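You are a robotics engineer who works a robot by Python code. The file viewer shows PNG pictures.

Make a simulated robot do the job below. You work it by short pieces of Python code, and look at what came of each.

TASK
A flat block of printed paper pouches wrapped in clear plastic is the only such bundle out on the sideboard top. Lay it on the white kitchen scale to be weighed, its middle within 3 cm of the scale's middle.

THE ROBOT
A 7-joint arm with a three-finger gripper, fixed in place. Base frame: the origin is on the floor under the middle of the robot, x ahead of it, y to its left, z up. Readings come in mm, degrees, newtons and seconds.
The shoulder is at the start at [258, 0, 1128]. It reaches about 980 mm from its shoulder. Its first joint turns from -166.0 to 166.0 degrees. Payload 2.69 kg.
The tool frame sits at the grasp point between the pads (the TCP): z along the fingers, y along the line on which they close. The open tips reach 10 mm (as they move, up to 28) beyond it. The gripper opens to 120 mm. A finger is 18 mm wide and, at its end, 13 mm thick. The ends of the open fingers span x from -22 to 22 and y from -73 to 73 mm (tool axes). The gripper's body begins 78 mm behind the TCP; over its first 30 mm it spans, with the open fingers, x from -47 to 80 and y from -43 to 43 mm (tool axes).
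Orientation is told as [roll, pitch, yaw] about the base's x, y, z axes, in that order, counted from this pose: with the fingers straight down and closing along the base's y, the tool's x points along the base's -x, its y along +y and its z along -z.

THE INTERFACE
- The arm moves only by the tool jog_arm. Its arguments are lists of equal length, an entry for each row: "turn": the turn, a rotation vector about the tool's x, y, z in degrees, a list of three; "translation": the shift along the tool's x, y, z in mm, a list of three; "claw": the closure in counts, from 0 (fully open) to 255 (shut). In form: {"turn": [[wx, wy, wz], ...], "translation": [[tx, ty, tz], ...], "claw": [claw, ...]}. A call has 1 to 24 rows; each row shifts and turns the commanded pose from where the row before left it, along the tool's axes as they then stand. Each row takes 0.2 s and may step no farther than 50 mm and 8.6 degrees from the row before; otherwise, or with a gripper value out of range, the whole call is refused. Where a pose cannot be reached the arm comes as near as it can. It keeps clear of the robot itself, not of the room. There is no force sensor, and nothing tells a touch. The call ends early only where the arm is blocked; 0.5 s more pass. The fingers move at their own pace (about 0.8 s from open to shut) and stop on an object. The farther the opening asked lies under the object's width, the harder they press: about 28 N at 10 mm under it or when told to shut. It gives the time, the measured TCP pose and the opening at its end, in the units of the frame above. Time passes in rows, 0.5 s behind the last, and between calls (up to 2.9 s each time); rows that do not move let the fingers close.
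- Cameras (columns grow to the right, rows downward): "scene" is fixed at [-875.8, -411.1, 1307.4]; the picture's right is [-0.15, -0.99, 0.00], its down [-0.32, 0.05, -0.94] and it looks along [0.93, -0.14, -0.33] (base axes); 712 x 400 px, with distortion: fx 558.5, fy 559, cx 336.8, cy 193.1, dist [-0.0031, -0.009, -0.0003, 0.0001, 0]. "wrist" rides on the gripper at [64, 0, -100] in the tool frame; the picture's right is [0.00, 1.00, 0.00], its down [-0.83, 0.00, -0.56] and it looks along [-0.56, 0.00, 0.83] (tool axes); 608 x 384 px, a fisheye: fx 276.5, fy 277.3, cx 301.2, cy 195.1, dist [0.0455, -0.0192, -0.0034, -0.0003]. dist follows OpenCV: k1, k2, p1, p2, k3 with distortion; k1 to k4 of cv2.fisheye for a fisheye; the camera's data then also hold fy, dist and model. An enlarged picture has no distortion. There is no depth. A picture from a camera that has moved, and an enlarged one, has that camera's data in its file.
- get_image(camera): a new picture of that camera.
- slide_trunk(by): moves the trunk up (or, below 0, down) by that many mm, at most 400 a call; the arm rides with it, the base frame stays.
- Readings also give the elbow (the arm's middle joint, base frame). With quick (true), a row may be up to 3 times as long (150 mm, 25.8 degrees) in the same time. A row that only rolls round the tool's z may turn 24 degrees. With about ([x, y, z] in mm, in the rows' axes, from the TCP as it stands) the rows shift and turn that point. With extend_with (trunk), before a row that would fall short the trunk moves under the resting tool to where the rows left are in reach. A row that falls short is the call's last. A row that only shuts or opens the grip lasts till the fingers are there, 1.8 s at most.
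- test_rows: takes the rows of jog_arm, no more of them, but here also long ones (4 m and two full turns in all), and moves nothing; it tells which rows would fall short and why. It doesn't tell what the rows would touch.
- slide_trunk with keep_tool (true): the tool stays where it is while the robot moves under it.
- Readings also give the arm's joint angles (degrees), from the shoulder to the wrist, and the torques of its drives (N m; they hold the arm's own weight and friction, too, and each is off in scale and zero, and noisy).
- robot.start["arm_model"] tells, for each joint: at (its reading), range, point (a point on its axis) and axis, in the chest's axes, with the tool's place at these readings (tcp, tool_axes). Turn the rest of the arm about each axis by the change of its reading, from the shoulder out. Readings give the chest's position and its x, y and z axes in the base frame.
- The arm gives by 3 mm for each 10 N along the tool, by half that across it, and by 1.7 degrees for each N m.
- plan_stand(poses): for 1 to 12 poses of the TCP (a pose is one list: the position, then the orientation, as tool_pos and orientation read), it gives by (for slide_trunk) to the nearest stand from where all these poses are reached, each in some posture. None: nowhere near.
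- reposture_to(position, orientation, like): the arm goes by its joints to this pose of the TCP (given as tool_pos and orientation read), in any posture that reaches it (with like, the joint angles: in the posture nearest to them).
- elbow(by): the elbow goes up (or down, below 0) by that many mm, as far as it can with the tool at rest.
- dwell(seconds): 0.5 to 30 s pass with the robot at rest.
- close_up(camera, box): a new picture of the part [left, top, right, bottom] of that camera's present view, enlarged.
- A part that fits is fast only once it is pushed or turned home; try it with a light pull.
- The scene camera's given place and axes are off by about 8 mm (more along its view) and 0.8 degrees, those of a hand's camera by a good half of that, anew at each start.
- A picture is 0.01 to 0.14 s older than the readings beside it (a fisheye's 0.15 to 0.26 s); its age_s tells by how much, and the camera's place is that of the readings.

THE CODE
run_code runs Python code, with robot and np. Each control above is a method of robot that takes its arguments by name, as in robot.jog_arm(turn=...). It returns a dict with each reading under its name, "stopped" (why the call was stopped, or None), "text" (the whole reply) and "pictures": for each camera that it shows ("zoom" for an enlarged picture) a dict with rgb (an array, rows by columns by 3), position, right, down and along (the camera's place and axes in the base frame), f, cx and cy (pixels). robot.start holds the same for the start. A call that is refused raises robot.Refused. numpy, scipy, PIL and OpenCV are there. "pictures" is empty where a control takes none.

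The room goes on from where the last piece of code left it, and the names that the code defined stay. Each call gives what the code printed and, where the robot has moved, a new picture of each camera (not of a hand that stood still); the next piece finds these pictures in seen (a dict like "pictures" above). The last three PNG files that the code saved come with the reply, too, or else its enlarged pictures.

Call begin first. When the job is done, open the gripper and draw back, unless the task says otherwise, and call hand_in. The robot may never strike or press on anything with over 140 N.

Request:
begin()

```text
The code runs in /workdir/runs/start0.
clock: 0.0
tool_pos: [186.0, -428.9, 1059.8]
orientation: [0.0, 0.0, 0.0]
grip_width: 120.0
joint angles: [84.9, 16.7, -17.4, 114.7, 6.5, 49.5, -105.8]
joint torques: [0.21, -14.75, -0.62, -7.32, -0.07, 0.1, -0.07]
elbow: [257.3, -148.2, 1491.0]
trunk travel left (down, up): [-425.0, 161.0]
chest position: [258.3, 0.6, 1126.9]
chest axes: [[1.0, 0.0, -0.0004], [0.0, 1.0, 0.0006], [0.0004, -0.0006, 1.0]]
at 0 s; pictures: scene, wrist
```

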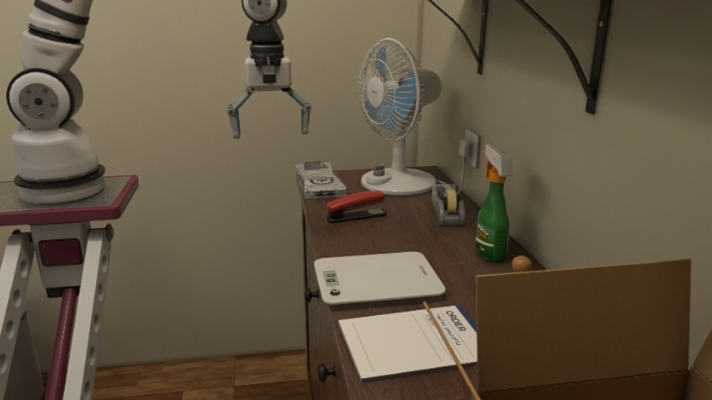

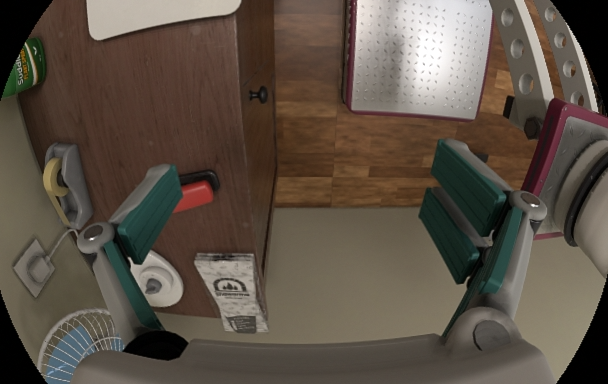

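```python
print(robot.start.keys())
for k,v in robot.start['pictures'].items():
    print(k,{a:b for a,b in v.items() if a!='rgb'})
print(robot.start['arm_model'])
r1=robot.close_up(camera='scene',box=[270,140,410,230])
r2=robot.close_up(camera='scene',box=[295,230,465,325])
r3=robot.close_up(camera='wrist',box=[150,230,310,350])
print(r1['text']); 
for r in (r1,r2,r3): print({a:b for a,b in r['pictures']['zoom'].items() if a!='rgb'}, r['pictures']['zoom']['rgb'].shape)
```

```text
dict_keys(['stopped', 'text', 'clock', 'tool_pos', 'orientation', 'grip_width', 'joint angles', 'joint torques', 'elbow', 'trunk travel left (down, up)', 'chest position', 'chest axes', 'pictures', 'arm_model'])
scene {'position': array([-875.8, -411.1, 1307.4]), 'right': array([-0.1453, -0.9894,  0.    ]), 'down': array([-0.3245,  0.0477, -0.9447]), 'along': array([ 0.9347, -0.1373, -0.3279]), 'f': 558.5, 'cx': 336.8, 'cy': 193.1, 'fy': 559.0, 'dist': array([-0.0031, -0.009 , -0.0003,  0.0001,  0.    ]), 'model': 'radial', 'age_s': 0.112}
wrist {'position': array([ 121.2, -428.2, 1158.2]), 'right': array([-3.7e-03,  1.0e+00,  9.0e-04]), 'down': array([0.8314, 0.0025, 0.5557]), 'along': array([ 0.5557,  0.0028, -0.8314]), 'f': 276.5, 'cx': 301.2, 'cy': 195.1, 'fy': 277.3, 'dist': array([ 0.0455, -0.0192, -0.0034, -0.0003]), 'model': 'fisheye', 'age_s': 0.206}
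{'at': [84.9, 16.71, -17.37, 114.7, 6.48, 49.49, -105.79], 'range': [[-164.0, 164.0], [-84.0, 118.0], [-147.0, 147.0], [2.0, 147.0], [-164.0, 164.0], [-115.0, 115.0], [-172.0, 172.0]], 'point': [[-0.4, 0.6, -156.5], [-0.5, 0.6, 1.3], [2.5, -33.0, 114.1], [1.1, -147.6, 366.5], [-24.5, -254.1, 323.4], [-73.4, -427.2, 169.8], [-73.4, -427.3, 99.8]], 'axis': [[0.0004, -0.0006, -1.0], [0.996, 0.0889, 0.0004], [0.0252, -0.2858, 0.9579], [0.9761, -0.1999, -0.0853], [-0.2067, -0.732, -0.6493], [0.9622, -0.2722, 0.0006], [0.0005, -0.0005, -1.0]], 'slides': [False, False, False, False, False, False, False], 'tcp': [-73.3, -427.4, -65.6], 'tool_axes': [[-1.0, 0.0002, -0.0005], [0.0002, 1.0, -0.0005], [0.0005, -0.0005, -1.0]]}
4.42 times; it has an f, cx and cy of its own
{'position': array([-875.8, -411.1, 1307.4]), 'right': array([-0.1453, -0.9894,  0.    ]), 'down': array([-0.3245,  0.0477, -0.9447]), 'along': array([ 0.9347, -0.1373, -0.3279]), 'f': 2469.7, 'cx': 341.8, 'cy': 234.3, 'age_s': 0.112} (398, 712, 3)
{'position': array([-875.8, -411.1, 1307.4]), 'right': array([-0.1453, -0.9894,  0.    ]), 'down': array([-0.3245,  0.0477, -0.9447]), 'along': array([ 0.9347, -0.1373, -0.3279]), 'f': 2337.1, 'cx': 175.0, 'cy': -154.4, 'age_s': 0.112} (398, 712, 3)
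{'position': array([ 121.2, -428.2, 1158.2]), 'right': array([-3.7e-03,  1.0e+00,  9.0e-04]), 'down': array([0.8314, 0.0025, 0.5557]), 'along': array([ 0.5557,  0.0028, -0.8314]), 'f': 857.0, 'cx': 577.8, 'cy': -45.5, 'age_s': 0.206} (608, 608, 3)
at 0 s; pictures: 002_zoom.png, 003_zoom.png, 004_zoom.png
```

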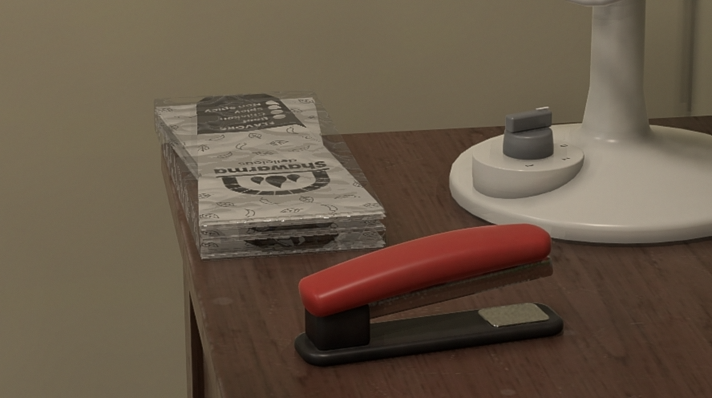

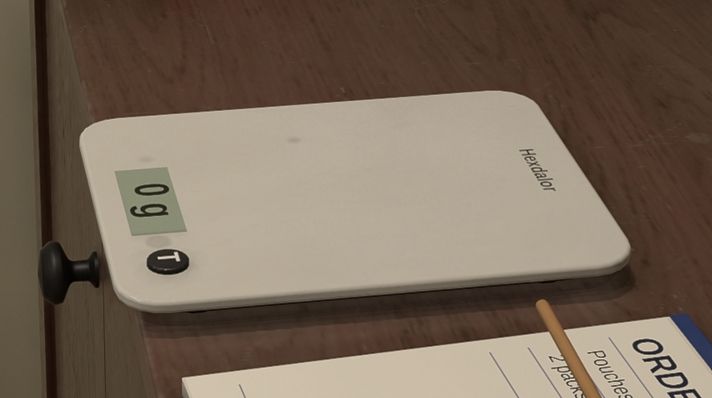

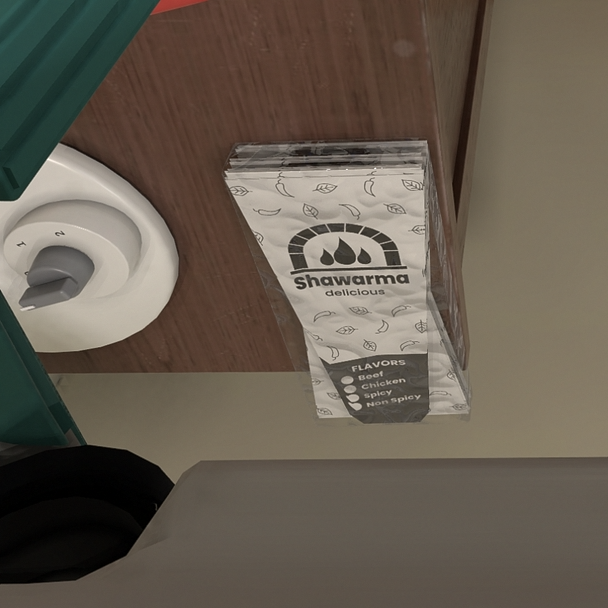

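```python
import cv2
from scipy.spatial.transform import Rotation as Ro
from PIL import Image
np.set_printoptions(precision=1,suppress=True)
def ray(p,u,v):
    m=p.get('model')
    if m=='fisheye':
        K=np.array([[p['f'],0,p['cx']],[0,p['fy'],p['cy']],[0,0,1]])
        x,y=cv2.fisheye.undistortPoints(np.array([[[u,v]]],float),K,np.array(p['dist'],float))[0,0]
    elif m=='radial':
        K=np.array([[p['f'],0,p['cx']],[0,p['fy'],p['cy']],[0,0,1]])
        x,y=cv2.undistortPoints(np.array([[[u,v]]],float),K,np.array(p['dist'],float))[0,0]
    else:
        x=(u-p['cx'])/p['f'];y=(v-p['cy'])/p['f']
    d=x*np.array(p['right'])+y*np.array(p['down'])+np.array(p['along'])
    return np.array(p['position'],float),d/np.linalg.norm(d)
def tri(*obs):
    A=np.zeros((3,3));b=np.zeros(3);rs=[]
    for p,u,v in obs:
        o,d=ray(p,u,v);M=np.eye(3)-np.outer(d,d);A+=M;b+=M@o;rs.append((o,M))
    X=np.linalg.solve(A,b)
    return X,np.array([np.linalg.norm(M@(X-o)) for o,M in rs])
def onz(p,u,v,z):
    o,d=ray(p,u,v);return o+d*(z-o[2])/d[2]
def proj(p,X):
    d=np.array(X)-p['position'];c=np.array([d@p['right'],d@p['down'],d@p['along']])
    if p.get('model')=='fisheye':
        K=np.array([[p['f'],0,p['cx']],[0,p['fy'],p['cy']],[0,0,1]])
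        return cv2.fisheye.projectPoints(c.reshape(1,1,3),np.zeros(3),np.zeros(3),K,np.array(p['dist'],float))[0].ravel()
    return np.array([p['cx']+p['f']*c[0]/c[2],p['cy']+p['f']*c[1]/c[2]])
z1=r1['pictures']['zoom'];z2=r2['pictures']['zoom'];z3=r3['pictures']['zoom']
for a,b in [((199,222),(425,168)),((384,213),(224,170)),((201,258),(427,141)),((385,247),(232,143)),((154,100),(470,418)),((316,93),(317,420))]:
    print(tri((z1,*a),(z3,*b)))
w0=robot.start['pictures']['wrist']
print(tri((z2,85,125),(w0,238,10)),tri((z2,525,94),(w0,92,38)))
for z in (790,810,830):
  print(z,[onz(z2,*q,z) for q in [(78,123),(527,89),(640,268),(125,309)]])
```

```text
(array([ 468.4, -516.6,  845.3]), array([9.1, 9.1]))
(array([ 481.6, -628.1,  838.1]), array([9.1, 9.1]))
(array([ 471.8, -518.4,  822.3]), array([8.3, 8.3]))
(array([ 481.1, -629.4,  817.7]), array([8.1, 8.1]))
(array([ 706.8, -508.2,  851.1]), array([9.4, 9.4]))
(array([ 745.8, -622.7,  836.2]), array([10.6, 10.6]))
(array([  95.9, -504.9,  830.7]), array([7.2, 7.2])) (array([  95.2, -714.4,  828.1]), array([8.9, 8.9]))
790 [array([ 185. , -517.6,  790. ]), array([ 191.1, -752.6,  790. ]), array([   3.2, -748.9,  790. ]), array([   1.4, -518.2,  790. ])]
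810 [array([ 144. , -513.5,  810. ]), array([ 149.9, -739.4,  810. ]), array([ -30.8, -735.8,  810. ]), array([ -32.5, -514.1,  810. ])]
830 [array([ 103. , -509.4,  830. ]), array([ 108.6, -726.2,  830. ]), array([ -64.7, -722.8,  830. ]), array([ -66.4, -509.9,  830. ])]
at 0 s; pictures: none, as the robot has not moved
```

```python
R0=np.diag([-1.,1,-1])
def Rof(o): return Ro.from_euler('xyz',o,degrees=True).as_matrix()@R0
def oof(R): return Ro.from_matrix(R@R0.T).as_euler('xyz',degrees=True)
st={'last':robot.start,'claw':0}
def rows(p0,Ra,p1,Rb,step=35,astep=6,n=None):
    rv=Ro.from_matrix(Ra.T@Rb).as_rotvec()
    if n is None: n=max(1,int(np.ceil(np.linalg.norm(p1-p0)/step)),int(np.ceil(np.degrees(np.linalg.norm(rv))/astep)))
    T=[];W=[];R=Ra.copy();dR=Ro.from_rotvec(rv/n).as_matrix()
    for i in range(n):
        T.append((R.T@((p1-p0)/n)).tolist());W.append(np.degrees(rv/n).tolist());R=R@dR
    return T,W
def cur():
    l=st['last'];return np.array(l['tool_pos'],float),Rof(l['orientation'])
def show(r):
    print('t',r['clock'],'pos',r['tool_pos'],'ori',r['orientation'],'grip',r['grip_width'],'stop',r['stopped'],'\n  q',r['joint angles'],'tau',r['joint torques'],'elbow',r['elbow'])
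def go(p,o=None,claw=None,step=35,astep=6,test=False,**kw):
    p0,Ra=cur();Rb=Ra if o is None else Rof(o)
    if claw is not None and not test: st['claw']=claw
    T,W=rows(p0,Ra,np.array(p,float),Rb,step,astep)
    if test:
        r=robot.test_rows(turn=W[:24],translation=T[:24],claw=[st['claw']]*len(T[:24]));print(r['text']);return r
    for i in range(0,len(T),24):
        r=robot.jog_arm(turn=W[i:i+24],translation=T[i:i+24],claw=[st['claw']]*len(T[i:i+24]),**kw)
        st['last']=r
        if r['stopped']: print(r['text']);break
    show(r);return r
for a,b in [((360,88),(137,345)),((386,38),(90,345))]:
    for x in (450,550,650):
        o,d=ray(robot.start['pictures']['scene'],*a);print(o+d*(x-o[0])/d[0])
go([380,-480,1060],[0,0,0],test=True)
r=go([380,-480,1060],[0,0,0])
print(r['pictures'].keys())
```

```text
[ 450.  -662.1 1106.1]
[ 550.  -681.  1090.9]
[ 650.  -700.  1075.7]
[ 450.  -722.5 1221.2]
[ 550.  -746.  1214.7]
[ 650.  -769.5 1208.2]
every row is in reach
t 2.3 pos [378.8, -478.9, 1061.5] ori [0.1, 0.0, 0.0] grip 120.0 stop None 
  q [66.5, 23.7, -12.0, 103.1, 5.9, 53.9, -81.0] tau [0.24, -17.49, -0.91, -7.73, -0.06, 0.17, -0.05] elbow [329.8, -180.7, 1471.6]
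dict_keys([])
at 2 s; pictures: scene, wrist
```

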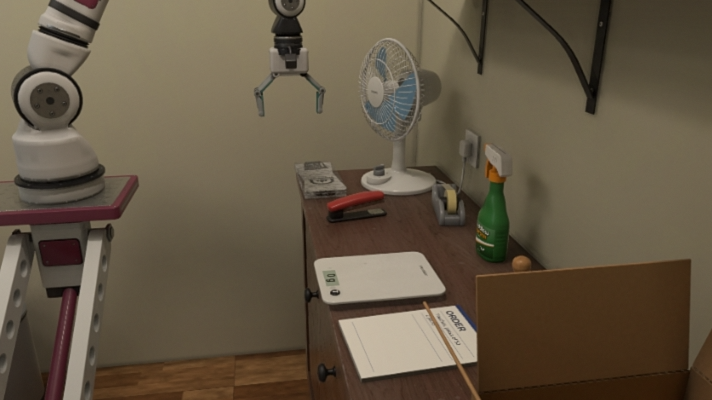

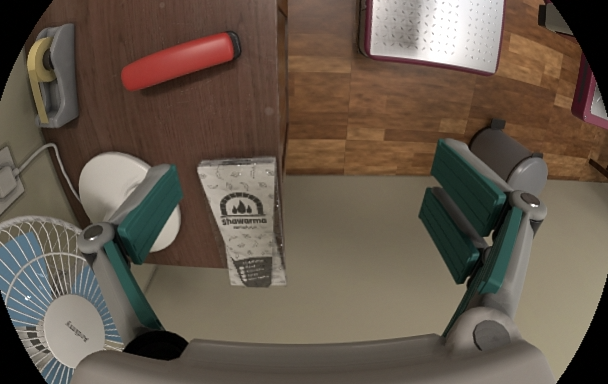

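```python
wB=seen['wrist'];sB=seen['scene']
zB=robot.close_up(camera='wrist',box=[170,140,330,300])['pictures']['zoom']
r=go([560,-500,1040],[0,0,0])
wC=robot.get_image(camera='wrist')['pictures']['wrist']
zC=robot.close_up(camera='wrist',box=[150,30,350,230])['pictures']['zoom']
```

```text
t 4.0 pos [562.3, -500.3, 1038.7] ori [0.0, 0.2, -0.1] grip 120.0 stop None 
  q [52.9, 37.0, -9.1, 83.7, 6.2, 59.9, -63.2] tau [0.61, -22.17, -0.33, -7.83, 0.06, 0.06, -0.16] elbow [412.7, -215.2, 1422.4]
at 4 s; pictures: scene, wrist, 008_zoom.png, 011_zoom.png
```

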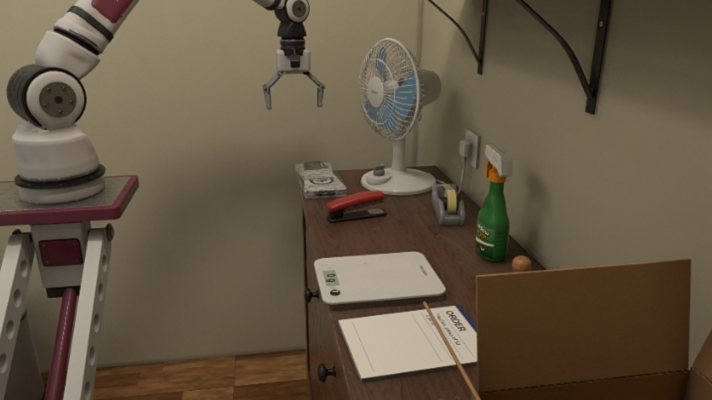

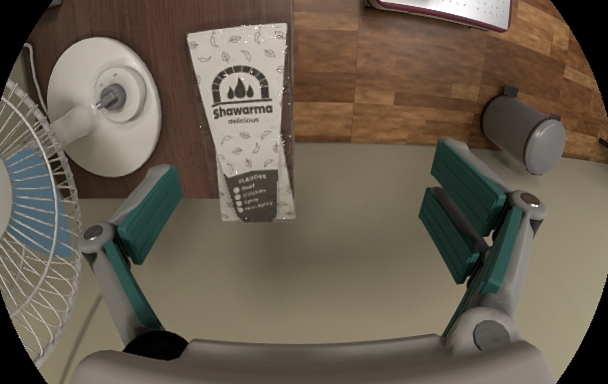

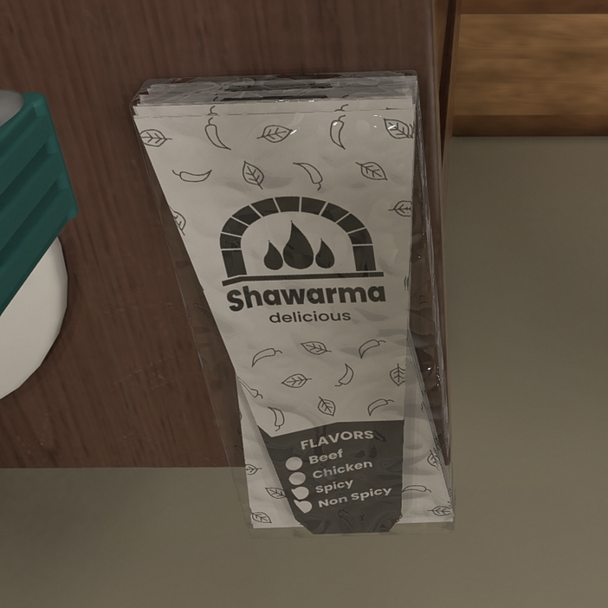

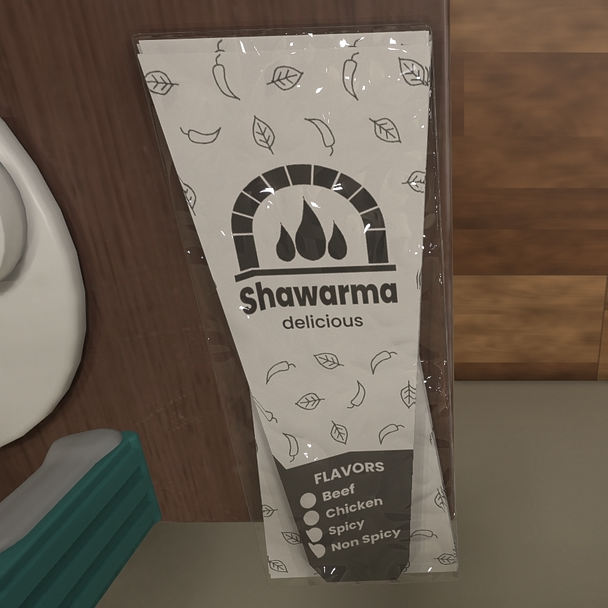

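```python
F={'flame tip':[(z3,342,237),(zB,294,222),(zC,305,197)],
'nearL paper':[(z3,225,177),(zB,134,114),(zC,138,53)],
'nearR paper':[(z3,423,175),(zB,412,109),(zC,428,44)],
'dot1':[(z3,347,380),(zB,294,463),(zC,308,500)],
'farL paper':[(z3,317,417),(zB,253,527),(zC,271,577)],
'farR paper':[(z3,469,414),(zB,453,521),(zC,457,572)],
'nearL wrap top':[(zB,130,103),(zC,133,36)],
'nearR wrap top':[(zB,417,97),(zC,431,27)],
'nearL wrap bot':[(z3,233,144),(zB,145,80)],
'nearR wrap bot':[(z3,427,141),(zB,416,71)],
}
for k,v in F.items(): print(k,*tri(*v))
for z in (810,820,830):
  print(z,'far edge',onz(z3,100,372,z),onz(zB,100,467,z),onz(zC,200,521,z),'side edge',onz(zB,434,20,z),onz(zC,449,20,z),onz(zC,452,370,z))
```

```text
flame tip [ 547.4 -569.   825.4] [1.5 0.6 0.9]
nearL paper [ 496.8 -627.4  823.5] [0.8 1.1 0.4]
nearR paper [ 493.9 -515.6  824.2] [1.7 1.1 1. ]
dot1 [ 696.5 -586.6  828.2] [0.9 0.4 0.6]
farL paper [ 753.  -616.9  824. ] [0.1 0.1 0.1]
farR paper [ 750.3 -506.6  822.5] [1.3 0.6 1.1]
nearL wrap top [ 491.8 -629.   821.7] [0.3 0.3]
nearR wrap top [ 488.7 -514.8  821.7] [0.6 0.6]
nearL wrap bot [ 489.5 -627.1  805.9] [0.6 0.6]
nearR wrap bot [ 484.2 -514.3  808. ] [1.1 1.1]
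810 far edge [ 718.6 -771.6  810. ] [ 720.4 -698.6  810. ] [ 722.9 -656.7  810. ] side edge [ 460.9 -507.1  810. ] [ 486.1 -508.9  810. ] [ 630.  -509.4  810. ]
820 far edge [ 701.4 -761.8  820. ] [ 708.8 -692.4  820. ] [ 716. -652.  820.] side edge [ 456.8 -506.3  820. ] [ 486.4 -508.7  820. ] [ 626.  -509.2  820. ]
830 far edge [ 684.3 -751.9  830. ] [ 697.3 -686.2  830. ] [ 709.2 -647.3  830. ] side edge [ 452.6 -505.5  830. ] [ 486.8 -508.4  830. ] [ 622.  -508.9  830. ]
at 4 s; pictures: none, as the robot has not moved
```

```python
zf=robot.close_up(camera='scene',box=[240,20,470,210])['pictures']['zoom']
def up(p,s=2,name='a.png',pts=None):
    im=cv2.resize(p['rgb'],None,fx=s,fy=s,interpolation=cv2.INTER_CUBIC).copy()
    if pts is not None:
        for X in pts:
            u,v=(proj(p,X)+.5)*s-.5
            cv2.circle(im,(int(round(u)),int(round(v))),2,(255,0,0),-1)
    Image.fromarray(im).save(name)
up(wB,2,'b.png');up(wC,2,'c.png');up(zf,1,'f.png')
print(tri((sB,375,92),(wB,75,329)))
```

```text
(array([ 546.7, -718.1, 1073.2]), array([7.3, 7.3]))
at 4 s; pictures: b.png, c.png, f.png
```

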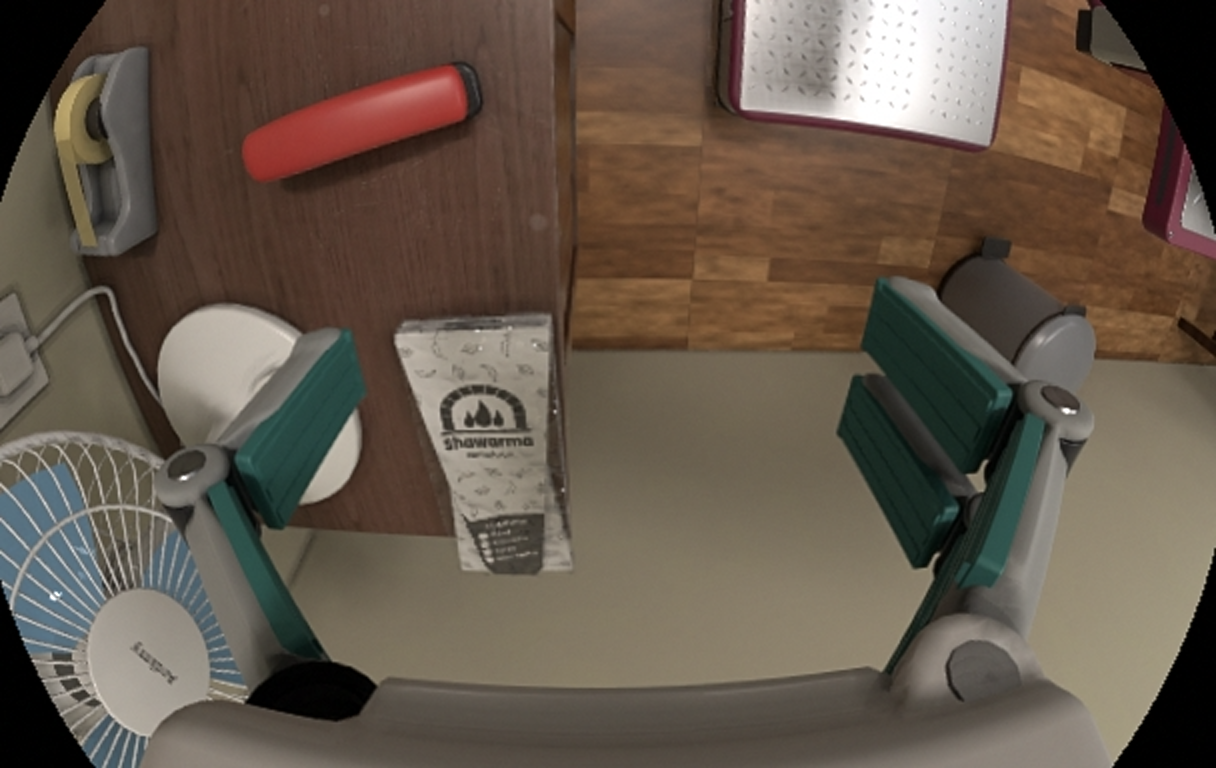

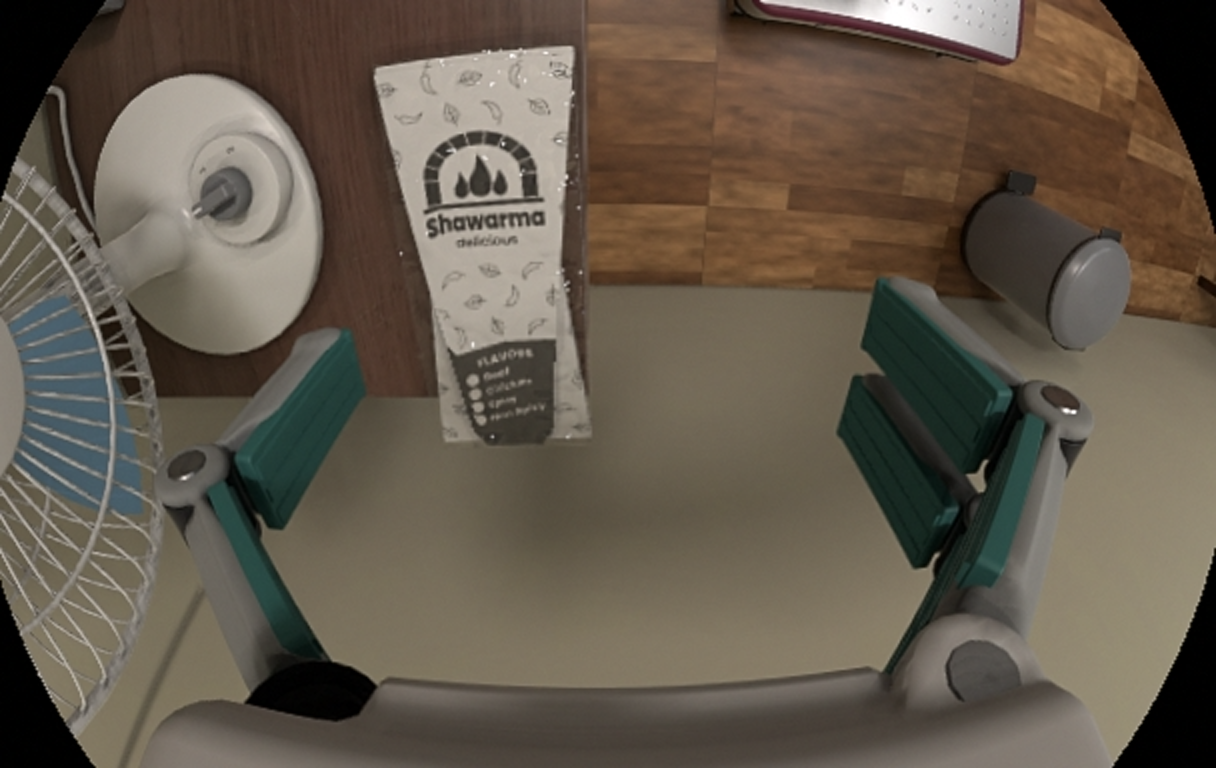

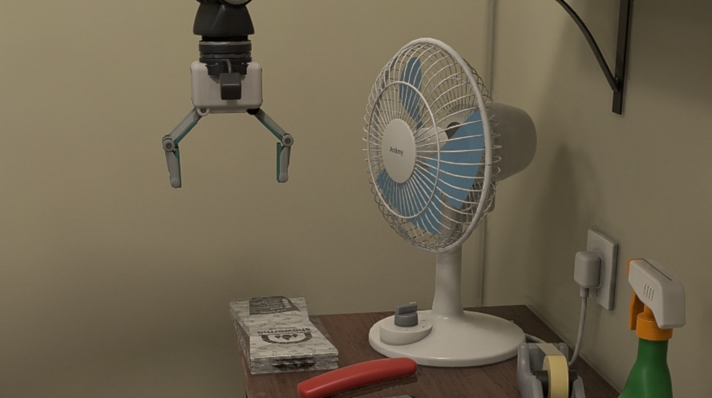

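```python
s0=robot.start['pictures']['scene']
for z in (900,950,1000): print(z,onz(s0,477,275,z),onz(s0,690,260,z))
print('spray',onz(s0,492,258,803))
r=go([380,-520,1050],[0,0,0])
r=go([80,-560,1030],[0,15,0])
wD=robot.get_image(camera='wrist')['pictures']['wrist']
up(wD,2,'d.png')
```

```text
900 [-132.7 -742.   900. ] [ -134.1 -1111.6   900. ]
950 [-223.9 -701.4  950. ] [ -225.1 -1025.7   950. ]
1000 [-315.1 -660.7 1000. ] [-316.2 -939.7 1000. ]
spray [ 111.5 -879.9  803. ]
t 5.6 pos [377.6, -519.6, 1050.8] ori [0.0, -0.2, 0.2] grip 120.0 stop None 
  q [69.4, 29.3, -10.7, 95.5, 6.6, 55.7, -82.7] tau [-0.14, -20.39, -0.83, -7.96, -0.14, 0.2, -0.02] elbow [330.1, -215.0, 1453.7]
t 8.5 pos [80.0, -559.3, 1029.8] ori [-0.1, 14.9, -0.1] grip 120.0 stop None 
  q [89.1, 37.4, -19.3, 88.0, -3.6, 52.4, -102.0] tau [0.03, -22.23, -2.13, -7.67, -0.49, 0.08, -0.07] elbow [251.5, -263.5, 1418.6]
at 9 s; pictures: scene, wrist, d.png
```

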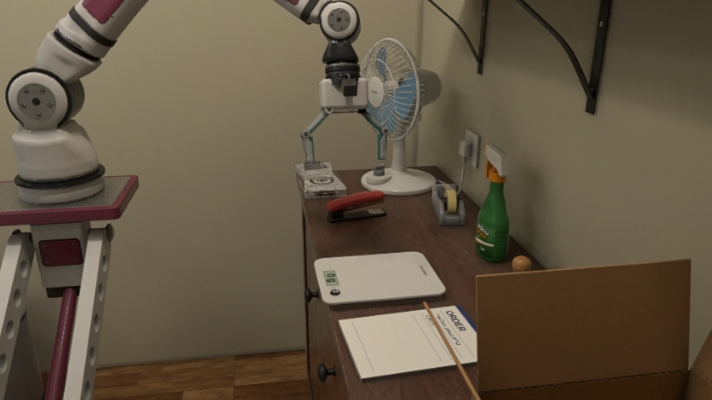

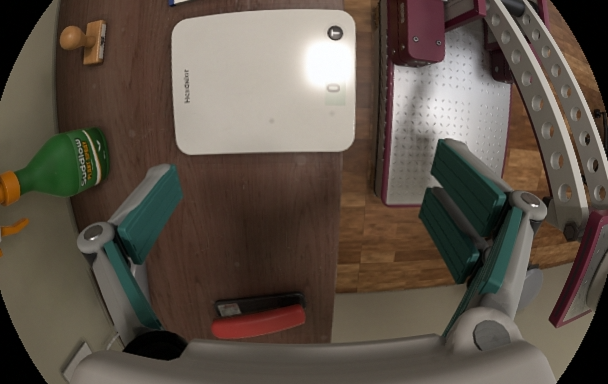

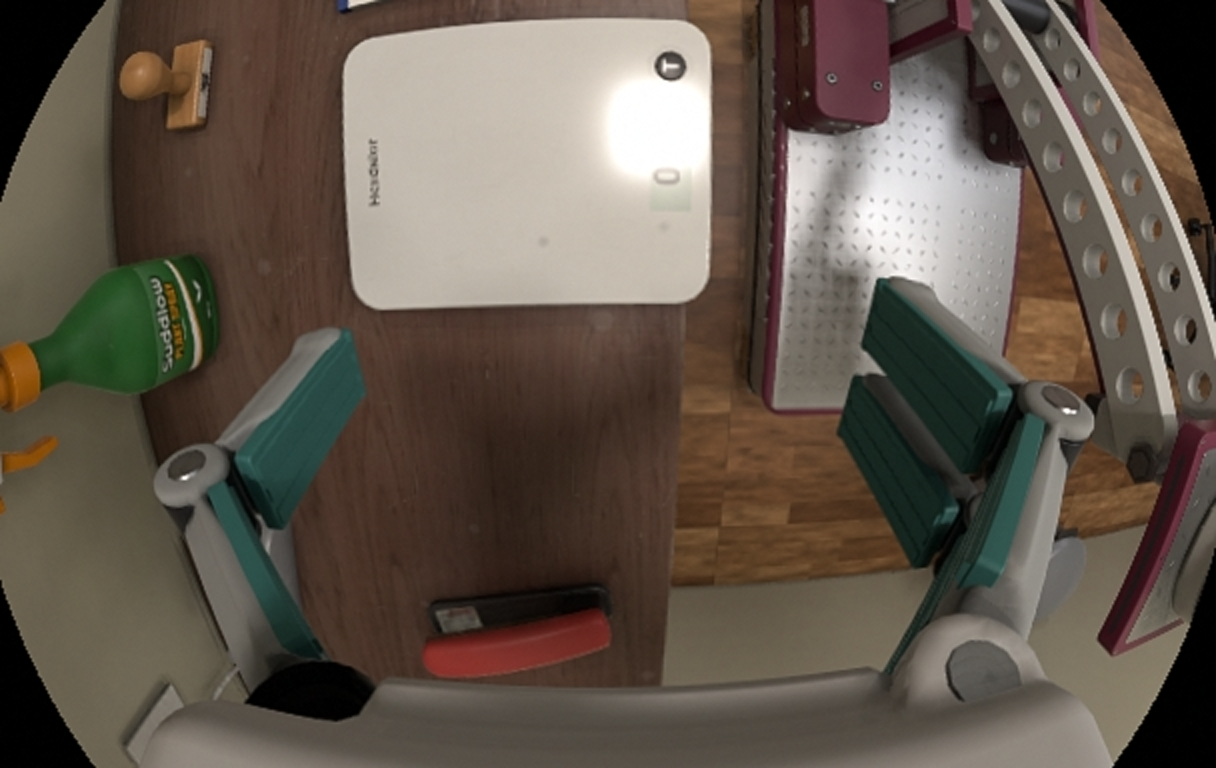

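```python
zD=robot.close_up(camera='wrist',box=[160,0,370,190])['pictures']['zoom']
r=go([-10,-630,980],[0,10,0])
wE=robot.get_image(camera='wrist')['pictures']['wrist']
zE=robot.close_up(camera='wrist',box=[180,20,450,290])['pictures']['zoom']
print(zD['rgb'].shape,zE['rgb'].shape)
```

```text
t 9.8 pos [-10.3, -631.1, 981.0] ori [-0.1, 10.2, -0.2] grip 120.0 stop None 
  q [103.0, 54.4, -14.1, 61.8, 2.2, 60.9, -111.7] tau [-0.1, -27.11, -1.74, -7.92, -0.31, -0.07, -0.05] elbow [170.4, -333.4, 1325.6]
(608, 608, 3) (608, 608, 3)
at 10 s; pictures: scene, wrist, 018_zoom.png, 021_zoom.png
```

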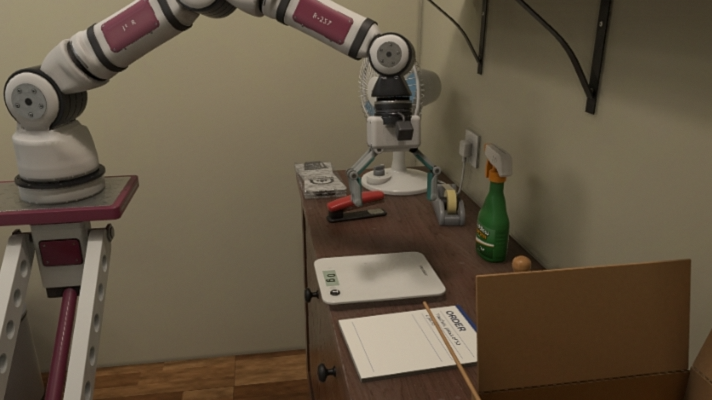

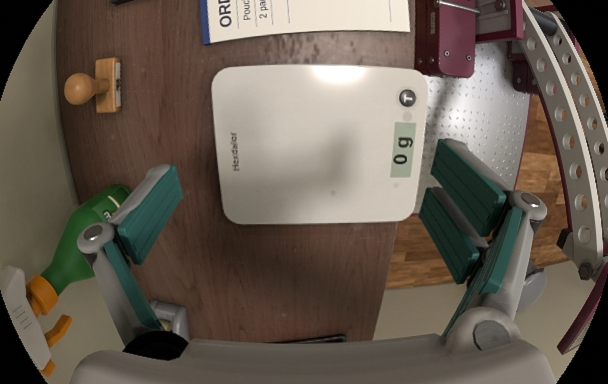

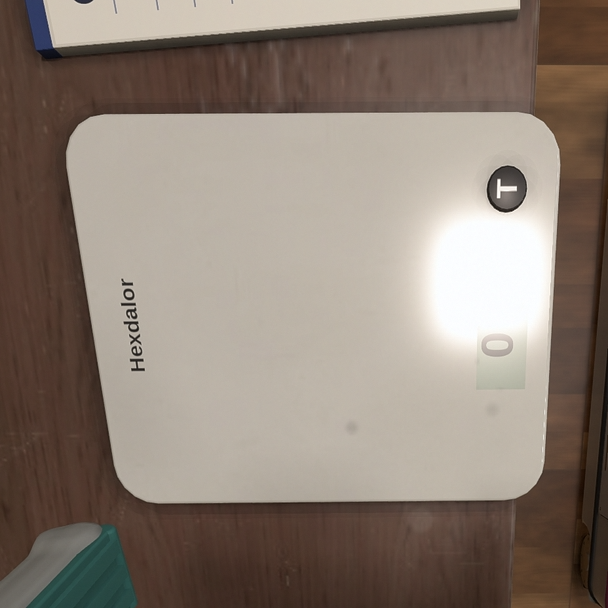

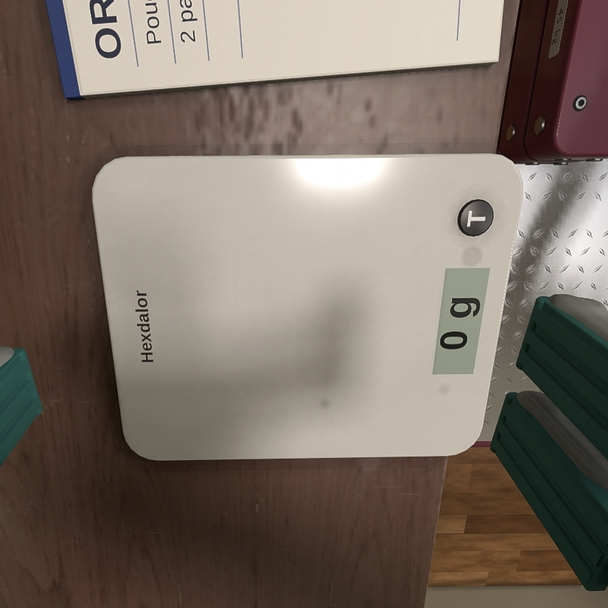

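```python
F={'spot':[(zD,352,427),(zE,325,403)],'T':[(zD,507,188),(zE,476,217)],'disp corner':[(zD,477,388),(zE,432,374)],'disp corner2':[(zD,525,388),(zE,474,373)],'H':[(zD,145,371),(zE,153,361)],'r':[(zD,123,279),(zE,138,291)],'pad corner bottom':[(zD,41,58),(zE,67,99)]}
for k,v in F.items(): print(k,*tri(*v))
zs=818
for p,pts in ((zD,[(110,114),(500,113),(68,170),(113,455),(160,502),(505,499),(560,165),(545,465)]),(zE,[(130,157),(480,154),(93,200),(121,420),(160,459),(440,456),(522,200),(485,425)])):
    P=np.array([onz(p,*q,zs) for q in pts]);print(P[:,:2].round(1).tolist())
    print('centre',(P[[0,1,4,5],0].mean(),P[[2,3,6,7],1].mean()))
```

```text
spot [  64.4 -595.1  807.6] [0.4 0.4]
T [ -42.7 -520.   805.9] [0.6 0.6]
disp corner [  45.3 -531.5  807.2] [0.2 0.2]
disp corner2 [  44.9 -506.8  807.3] [0.7 0.7]
H [  37.7 -698.6  806.3] [0. 0.]
r [  -3.8 -703.2  806.9] [0. 0.]
pad corner bottom [ -99.4 -736.5  784.7] [0.4 0.4]
[[-66.2, -694.4], [-67.0, -526.2], [-45.5, -716.3], [77.9, -715.6], [101.7, -695.0], [99.7, -516.4], [-47.9, -498.9], [82.4, -496.8]]
centre (np.float64(17.04934197284287), np.float64(-606.900110007299))
[[-70.6, -697.7], [-72.3, -527.2], [-51.2, -718.4], [71.2, -718.4], [98.0, -697.2], [95.4, -522.8], [-51.7, -502.4], [73.9, -498.6]]
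centre (np.float64(12.597503834238779), np.float64(-609.4765748739578))
at 10 s; pictures: none, as the robot has not moved
```

```python
def settle(t=1.0):
    r=robot.dwell(seconds=t);st['last']=r;show(r);return r
def snap(box=None):
    w=robot.get_image(camera='wrist')['pictures']['wrist']
    if box is None: return w
    return w,robot.close_up(camera='wrist',box=box)['pictures']['zoom']
settle()
wE2,zE2=snap([180,20,450,290])
r=go([80,-540,980],[0,10,0]);settle()
wD2,zD2=snap([120,0,370,190])
print(zE['position'],zE2['position'])
```

```text
t 10.8 pos [-9.8, -631.0, 981.1] ori [-0.1, 10.5, -0.1] grip 120.0 stop None 
  q [102.9, 54.3, -14.2, 62.1, 2.1, 60.6, -111.7] tau [0.46, -26.92, -1.76, -8.58, -0.32, -0.03, -0.11] elbow [175.5, -329.1, 1327.8]
t 12.0 pos [80.4, -540.3, 980.1] ori [0.0, 9.6, -0.1] grip 120.0 stop None 
  q [93.8, 38.4, -15.3, 93.9, 0.3, 46.0, -105.8] tau [0.01, -21.51, -1.17, -6.8, -0.17, 0.08, -0.09] elbow [228.5, -270.7, 1413.7]
t 13.0 pos [80.2, -538.6, 979.9] ori [0.2, 9.5, 0.0] grip 120.0 stop None 
  q [94.0, 38.6, -15.2, 93.7, 0.4, 46.2, -106.0] tau [0.24, -21.62, -1.7, -7.49, -0.24, 0.02, -0.09] elbow [228.2, -270.8, 1411.6]
[ -56.4 -630.9 1089.4] [ -54.6 -630.7 1088.6]
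at 13 s; pictures: scene, wrist, 025_zoom.png, 029_zoom.png
```

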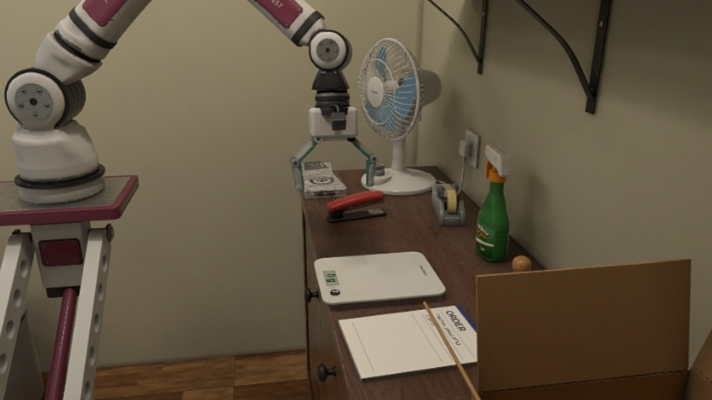

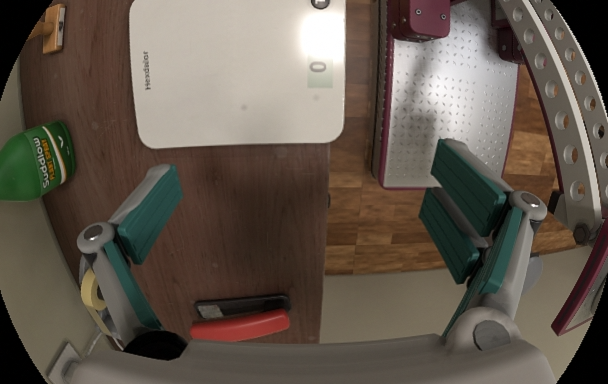

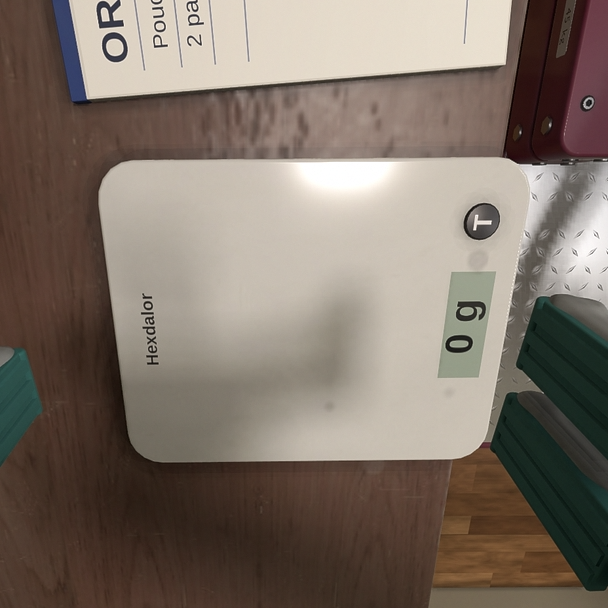

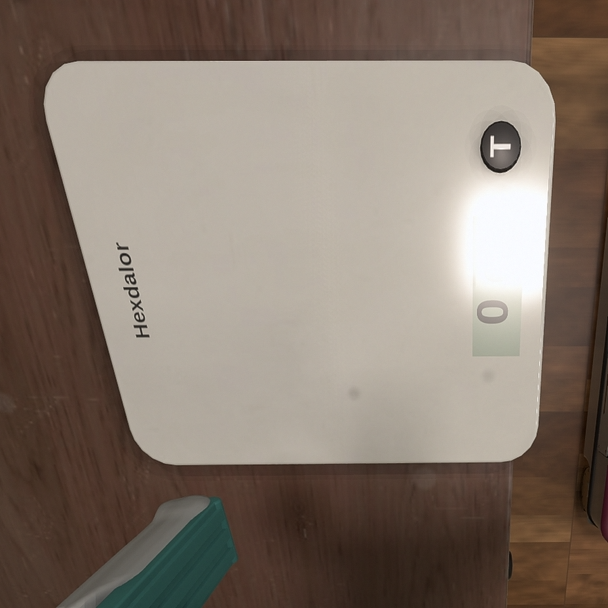

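```python
F={'spot':[(zD2,354,393),(zE2,329,406.5)],'T':[(zD2,501,147),(zE2,482,221)],'disp corner':[(zD2,472,355.5),(zE2,438,377.5)],'disp corner2':[(zD2,520,355.5),(zE2,479,377)],'H':[(zD2,149,337),(zE2,158.5,364)],'r':[(zD2,117,243),(zE2,143,294)]}
for k,v in F.items(): print(k,*tri(*v))
r=go([380,-540,1000],[0,5,0])
r=go([480,-565,960],[0,10,0]);settle()
wF,zF=snap([200,90,400,290])
r=go([620,-520,960],[0,10,0]);settle()
wG,zG=snap([150,0,370,220])
```

```text
spot [  62.9 -594.5  816.9] [0.4 0.4]
T [ -40.6 -521.1  815.4] [0.4 0.4]
disp corner [  44.3 -532.7  817.5] [0.7 0.7]
disp corner2 [  44.5 -508.2  815.8] [0.5 0.5]
H [  36.2 -693.4  818.7] [0.6 0.6]
r [  -3.5 -698.3  818.4] [0.3 0.3]
t 15.9 pos [379.5, -542.0, 999.4] ori [0.0, 5.1, 0.1] grip 120.0 stop None 
  q [66.7, 36.7, -12.5, 92.4, 3.2, 52.7, -78.8] tau [0.42, -21.09, -1.16, -7.82, -0.16, 0.22, -0.15] elbow [356.7, -245.0, 1419.9]
t 17.1 pos [479.0, -563.6, 959.6] ori [0.2, 10.1, 0.0] grip 120.0 stop None 
  q [57.0, 48.3, -13.4, 78.0, 0.9, 58.7, -67.0] tau [0.92, -24.66, -1.43, -7.64, -0.15, 0.18, -0.15] elbow [421.9, -272.8, 1361.0]
t 18.1 pos [479.3, -563.4, 959.4] ori [0.1, 10.0, 0.0] grip 120.0 stop None 
  q [57.1, 48.2, -13.3, 78.1, 1.0, 58.5, -67.0] tau [0.22, -24.64, -1.82, -7.62, -0.28, 0.23, -0.09] elbow [421.9, -272.8, 1361.0]
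t 19.5 pos [621.1, -519.5, 960.1] ori [0.0, 10.1, 0.0] grip 120.0 stop None 
  q [45.9, 53.6, -12.0, 66.7, 1.7, 66.3, -54.4] tau [0.41, -25.94, -1.24, -7.61, -0.13, 0.2, -0.12] elbow [485.4, -247.8, 1329.6]
t 20.5 pos [620.9, -519.4, 960.0] ori [0.0, 10.0, 0.1] grip 120.0 stop None 
  q [46.0, 53.5, -11.9, 66.8, 1.8, 66.2, -54.5] tau [0.36, -26.36, -1.63, -7.95, -0.21, 0.3, -0.08] elbow [488.4, -249.3, 1332.5]
at 20 s; pictures: scene, wrist, 035_zoom.png, 039_zoom.png
```

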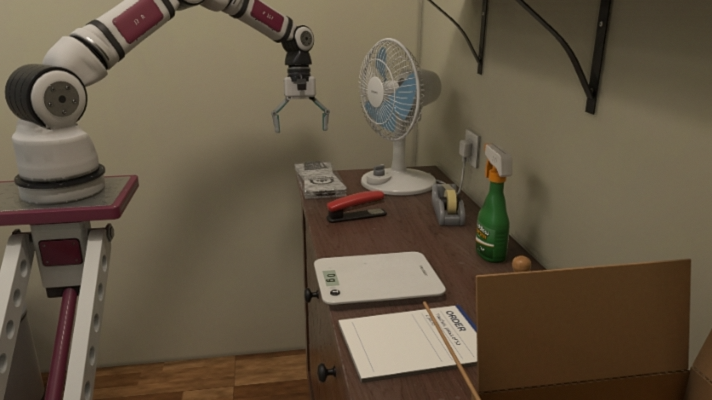

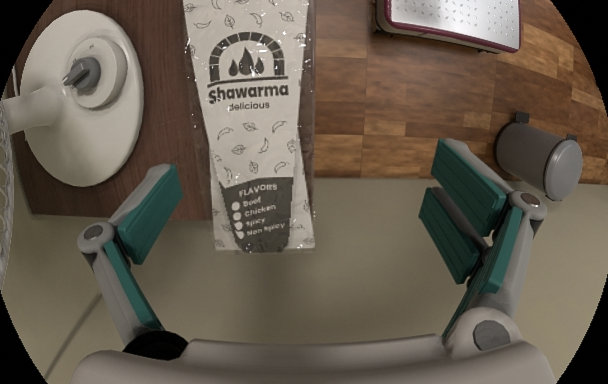

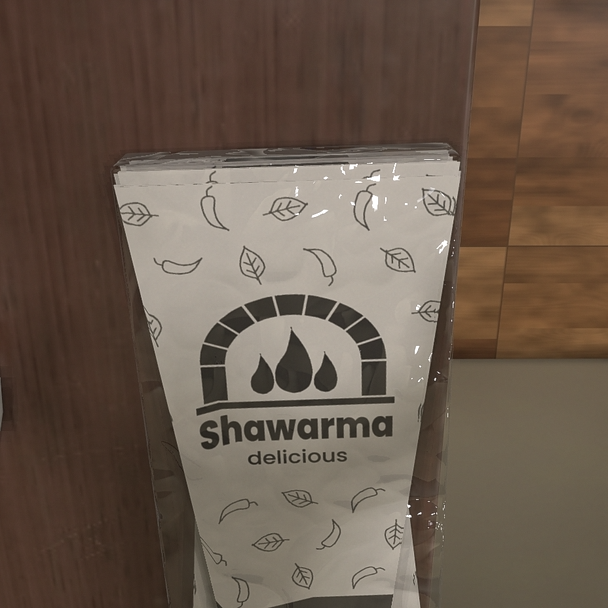

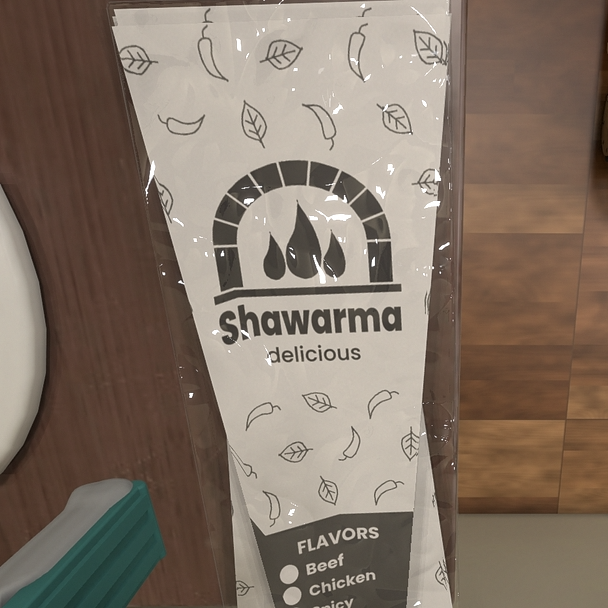

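```python
F={'flame':[(zF,291,327),(zG,297,200)],'L':[(zF,114,185),(zG,113,26)],'R':[(zF,459,177),(zG,451,12)],'arch tip':[(zF,196,412),(zG,215,301)],'wrapL':[(zF,112,167),(zG,106,0)]}
for k,v in F.items(): print(k,*tri(*v))
sift=cv2.SIFT_create(contrastThreshold=0.01)
def match(a,b,thr=1.5):
    ka,da=sift.detectAndCompute(cv2.cvtColor(a['rgb'],cv2.COLOR_RGB2GRAY),None)
    kb,db=sift.detectAndCompute(cv2.cvtColor(b['rgb'],cv2.COLOR_RGB2GRAY),None)
    out=[]
    for m,n in cv2.BFMatcher().knnMatch(da,db,k=2):
        if m.distance<0.75*n.distance:
            X,e=tri((a,*ka[m.queryIdx].pt),(b,*kb[m.trainIdx].pt))
            if e.max()<thr: out.append([*X,e.max(),*ka[m.queryIdx].pt,*kb[m.trainIdx].pt])
    return np.array(out)
M=match(zF,zG);print(len(M));print(M[np.argsort(M[:,0])][::4,:4])
zG2=robot.close_up(camera='wrist',box=[180,130,340,290])['pictures']['zoom']
zG3=robot.close_up(camera='wrist',box=[180,50,260,150])['pictures']['zoom']
zG4=robot.close_up(camera='wrist',box=[270,50,350,150])['pictures']['zoom']
```

```text
flame [ 545.6 -568.7  821.2] [0.3 0.3]
L [ 495.5 -626.2  820. ] [0.2 0.2]
R [ 491.9 -513.8  821.5] [0.2 0.2]
arch tip [ 579.9 -603.7  821.5] [0.2 0.2]
wrapL [ 489.4 -626.1  821.6] [0.5 0.5]
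149
[[ 476.  -277.5    3.4    1.3]
 [ 496.1 -619.9  820.3    1.3]
 [ 501.8 -564.9  820.8    0.4]
 [ 504.1 -570.6  821.2    0.4]
 [ 507.  -620.8  821.2    0.5]
 [ 529.8 -262.6    2.1    0.9]
 [ 539.6 -576.1  805.6    0.9]
 [ 554.5 -539.8  820.8    0.3]
 [ 565.3 -555.7  820.8    0.3]
 [ 572.7 -544.2  821.     0.4]
 [ 576.9 -601.3  821.8    0.4]
 [ 579.6 -539.4  821.     0. ]
 [ 582.8 -614.1  821.9    0.4]
 [ 584.1 -564.1  821.5    0.3]
 [ 586.  -535.   821.2    0.3]
 [ 587.1 -562.8  821.5    0.3]
 [ 587.5 -596.1  822.1    0.4]
 [ 588.5 -532.6  821.1    0.4]
 [ 590.4 -580.4  821.5    0.4]
 [ 590.7 -556.9  821.3    0.3]
 [ 591.2 -569.1  821.4    0.3]
 [ 597.  -573.6  821.9    0.3]
 [ 597.8 -556.4  821.7    0.3]
 [ 599.1 -581.2  821.8    0.3]
 [ 599.8 -563.1  821.2    0.2]
 [ 601.1 -566.2  821.7    0.3]
 [ 612.5 -268.7    3.1    1.4]
 [ 616.7 -255.6    4.5    1.4]
 [ 631.  -527.5  821.6    0.3]
 [ 644.7 -650.2  799.9    0.2]
 [ 654.2 -565.3  822.3    0.3]
 [ 658.9 -561.9  822.8    0.2]
 [ 723.7 -276.9    5.5    0.9]
 [ 764.  -259.2    5.5    1.1]
 [ 840.4 -275.6    6.4    1. ]
 [ 872.2 -219.4    8.6    1. ]
 [ 910.1 -229.4   10.3    0.9]
 [ 960.3 -247.6   10.3    1.2]]
at 20 s; pictures: 041_zoom.png, 042_zoom.png, 043_zoom.png
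```

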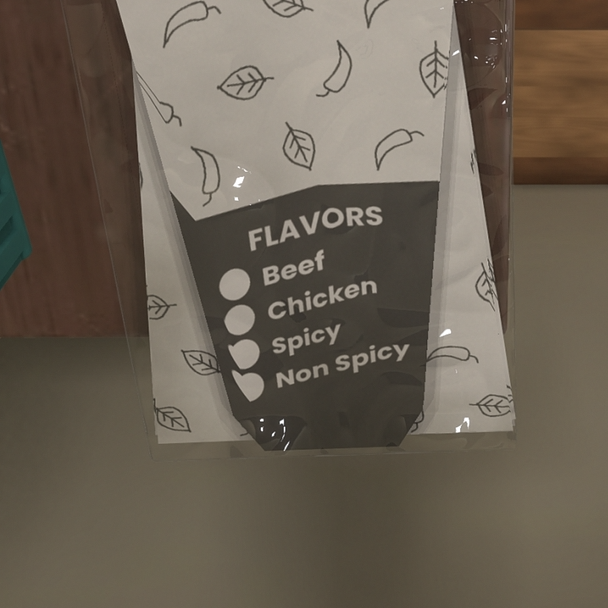

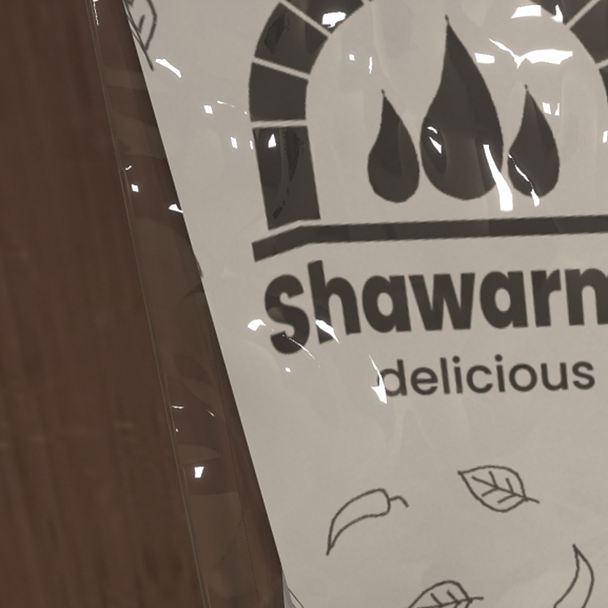

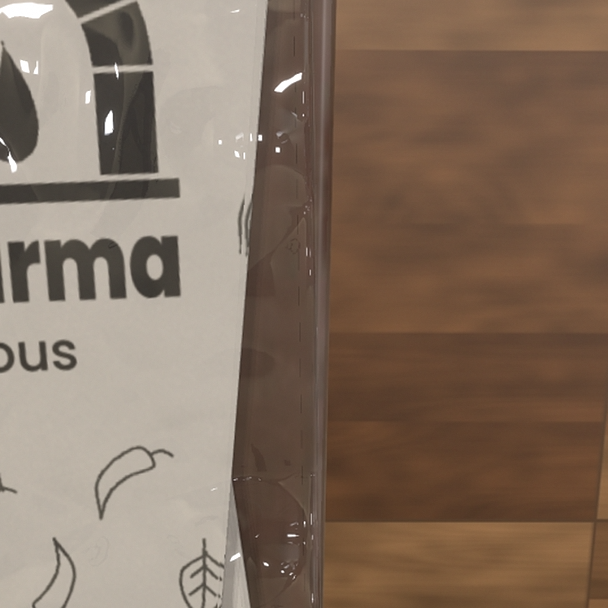

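```python
zt=822
for n,p,pts in (('F',zF,[(112,167),(461,160),(164,560),(441,560)]),('G',zG,[(106,0),(211,560),(452,10),(456,560)]),('G2',zG2,[(66,0),(151,459),(516,453),(515,0)]),('G3',zG3,[(90,0),(200,600)]),('G4',zG4,[(308,20),(312,600)])):
    print(n,[onz(p,*q,zt)[:2].round(1).tolist() for q in pts])
def ortho(p,z,x0,x1,y0,y1,s=3):
    xs=np.arange(x0,x1,1/s);ys=np.arange(y0,y1,1/s)
    Y,X=np.meshgrid(ys,xs);P=np.stack([X,Y,np.full_like(X,z)],-1)-p['position']
    a,b,c=P@p['right'],P@p['down'],P@p['along']
    if p.get('model')=='fisheye':
        rr=np.hypot(a,b);th=np.arctan2(rr,c);k=p['dist'];td=th*(1+k[0]*th**2+k[1]*th**4+k[2]*th**6+k[3]*th**8)
        u=p['cx']+p['f']*a/rr*td;v=p['cy']+p['fy']*b/rr*td
    else: u=p['cx']+p['f']*a/c;v=p['cy']+p['f']*b/c
    return cv2.remap(p['rgb'],u.astype('f4'),v.astype('f4'),cv2.INTER_CUBIC)
ims=[ortho(p,zt,470,780,-645,-490) for p in (zF,zG,zG2)]
Image.fromarray(np.clip(np.hstack(ims).astype(float)*1.5,0,255).astype('u1')).save('o.png')
```

```text
F [[489.1, -625.6], [486.3, -513.9], [648.6, -620.1], [648.4, -508.1]]
G [[489.6, -626.4], [691.1, -621.4], [491.5, -513.3], [690.5, -507.3]]
G2 [[618.6, -620.9], [759.0, -617.3], [756.2, -503.8], [618.0, -507.6]]
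G3 [[543.9, -624.2], [639.0, -622.2]]
G4 [[552.2, -512.0], [638.7, -509.5]]
at 20 s; pictures: o.png
```

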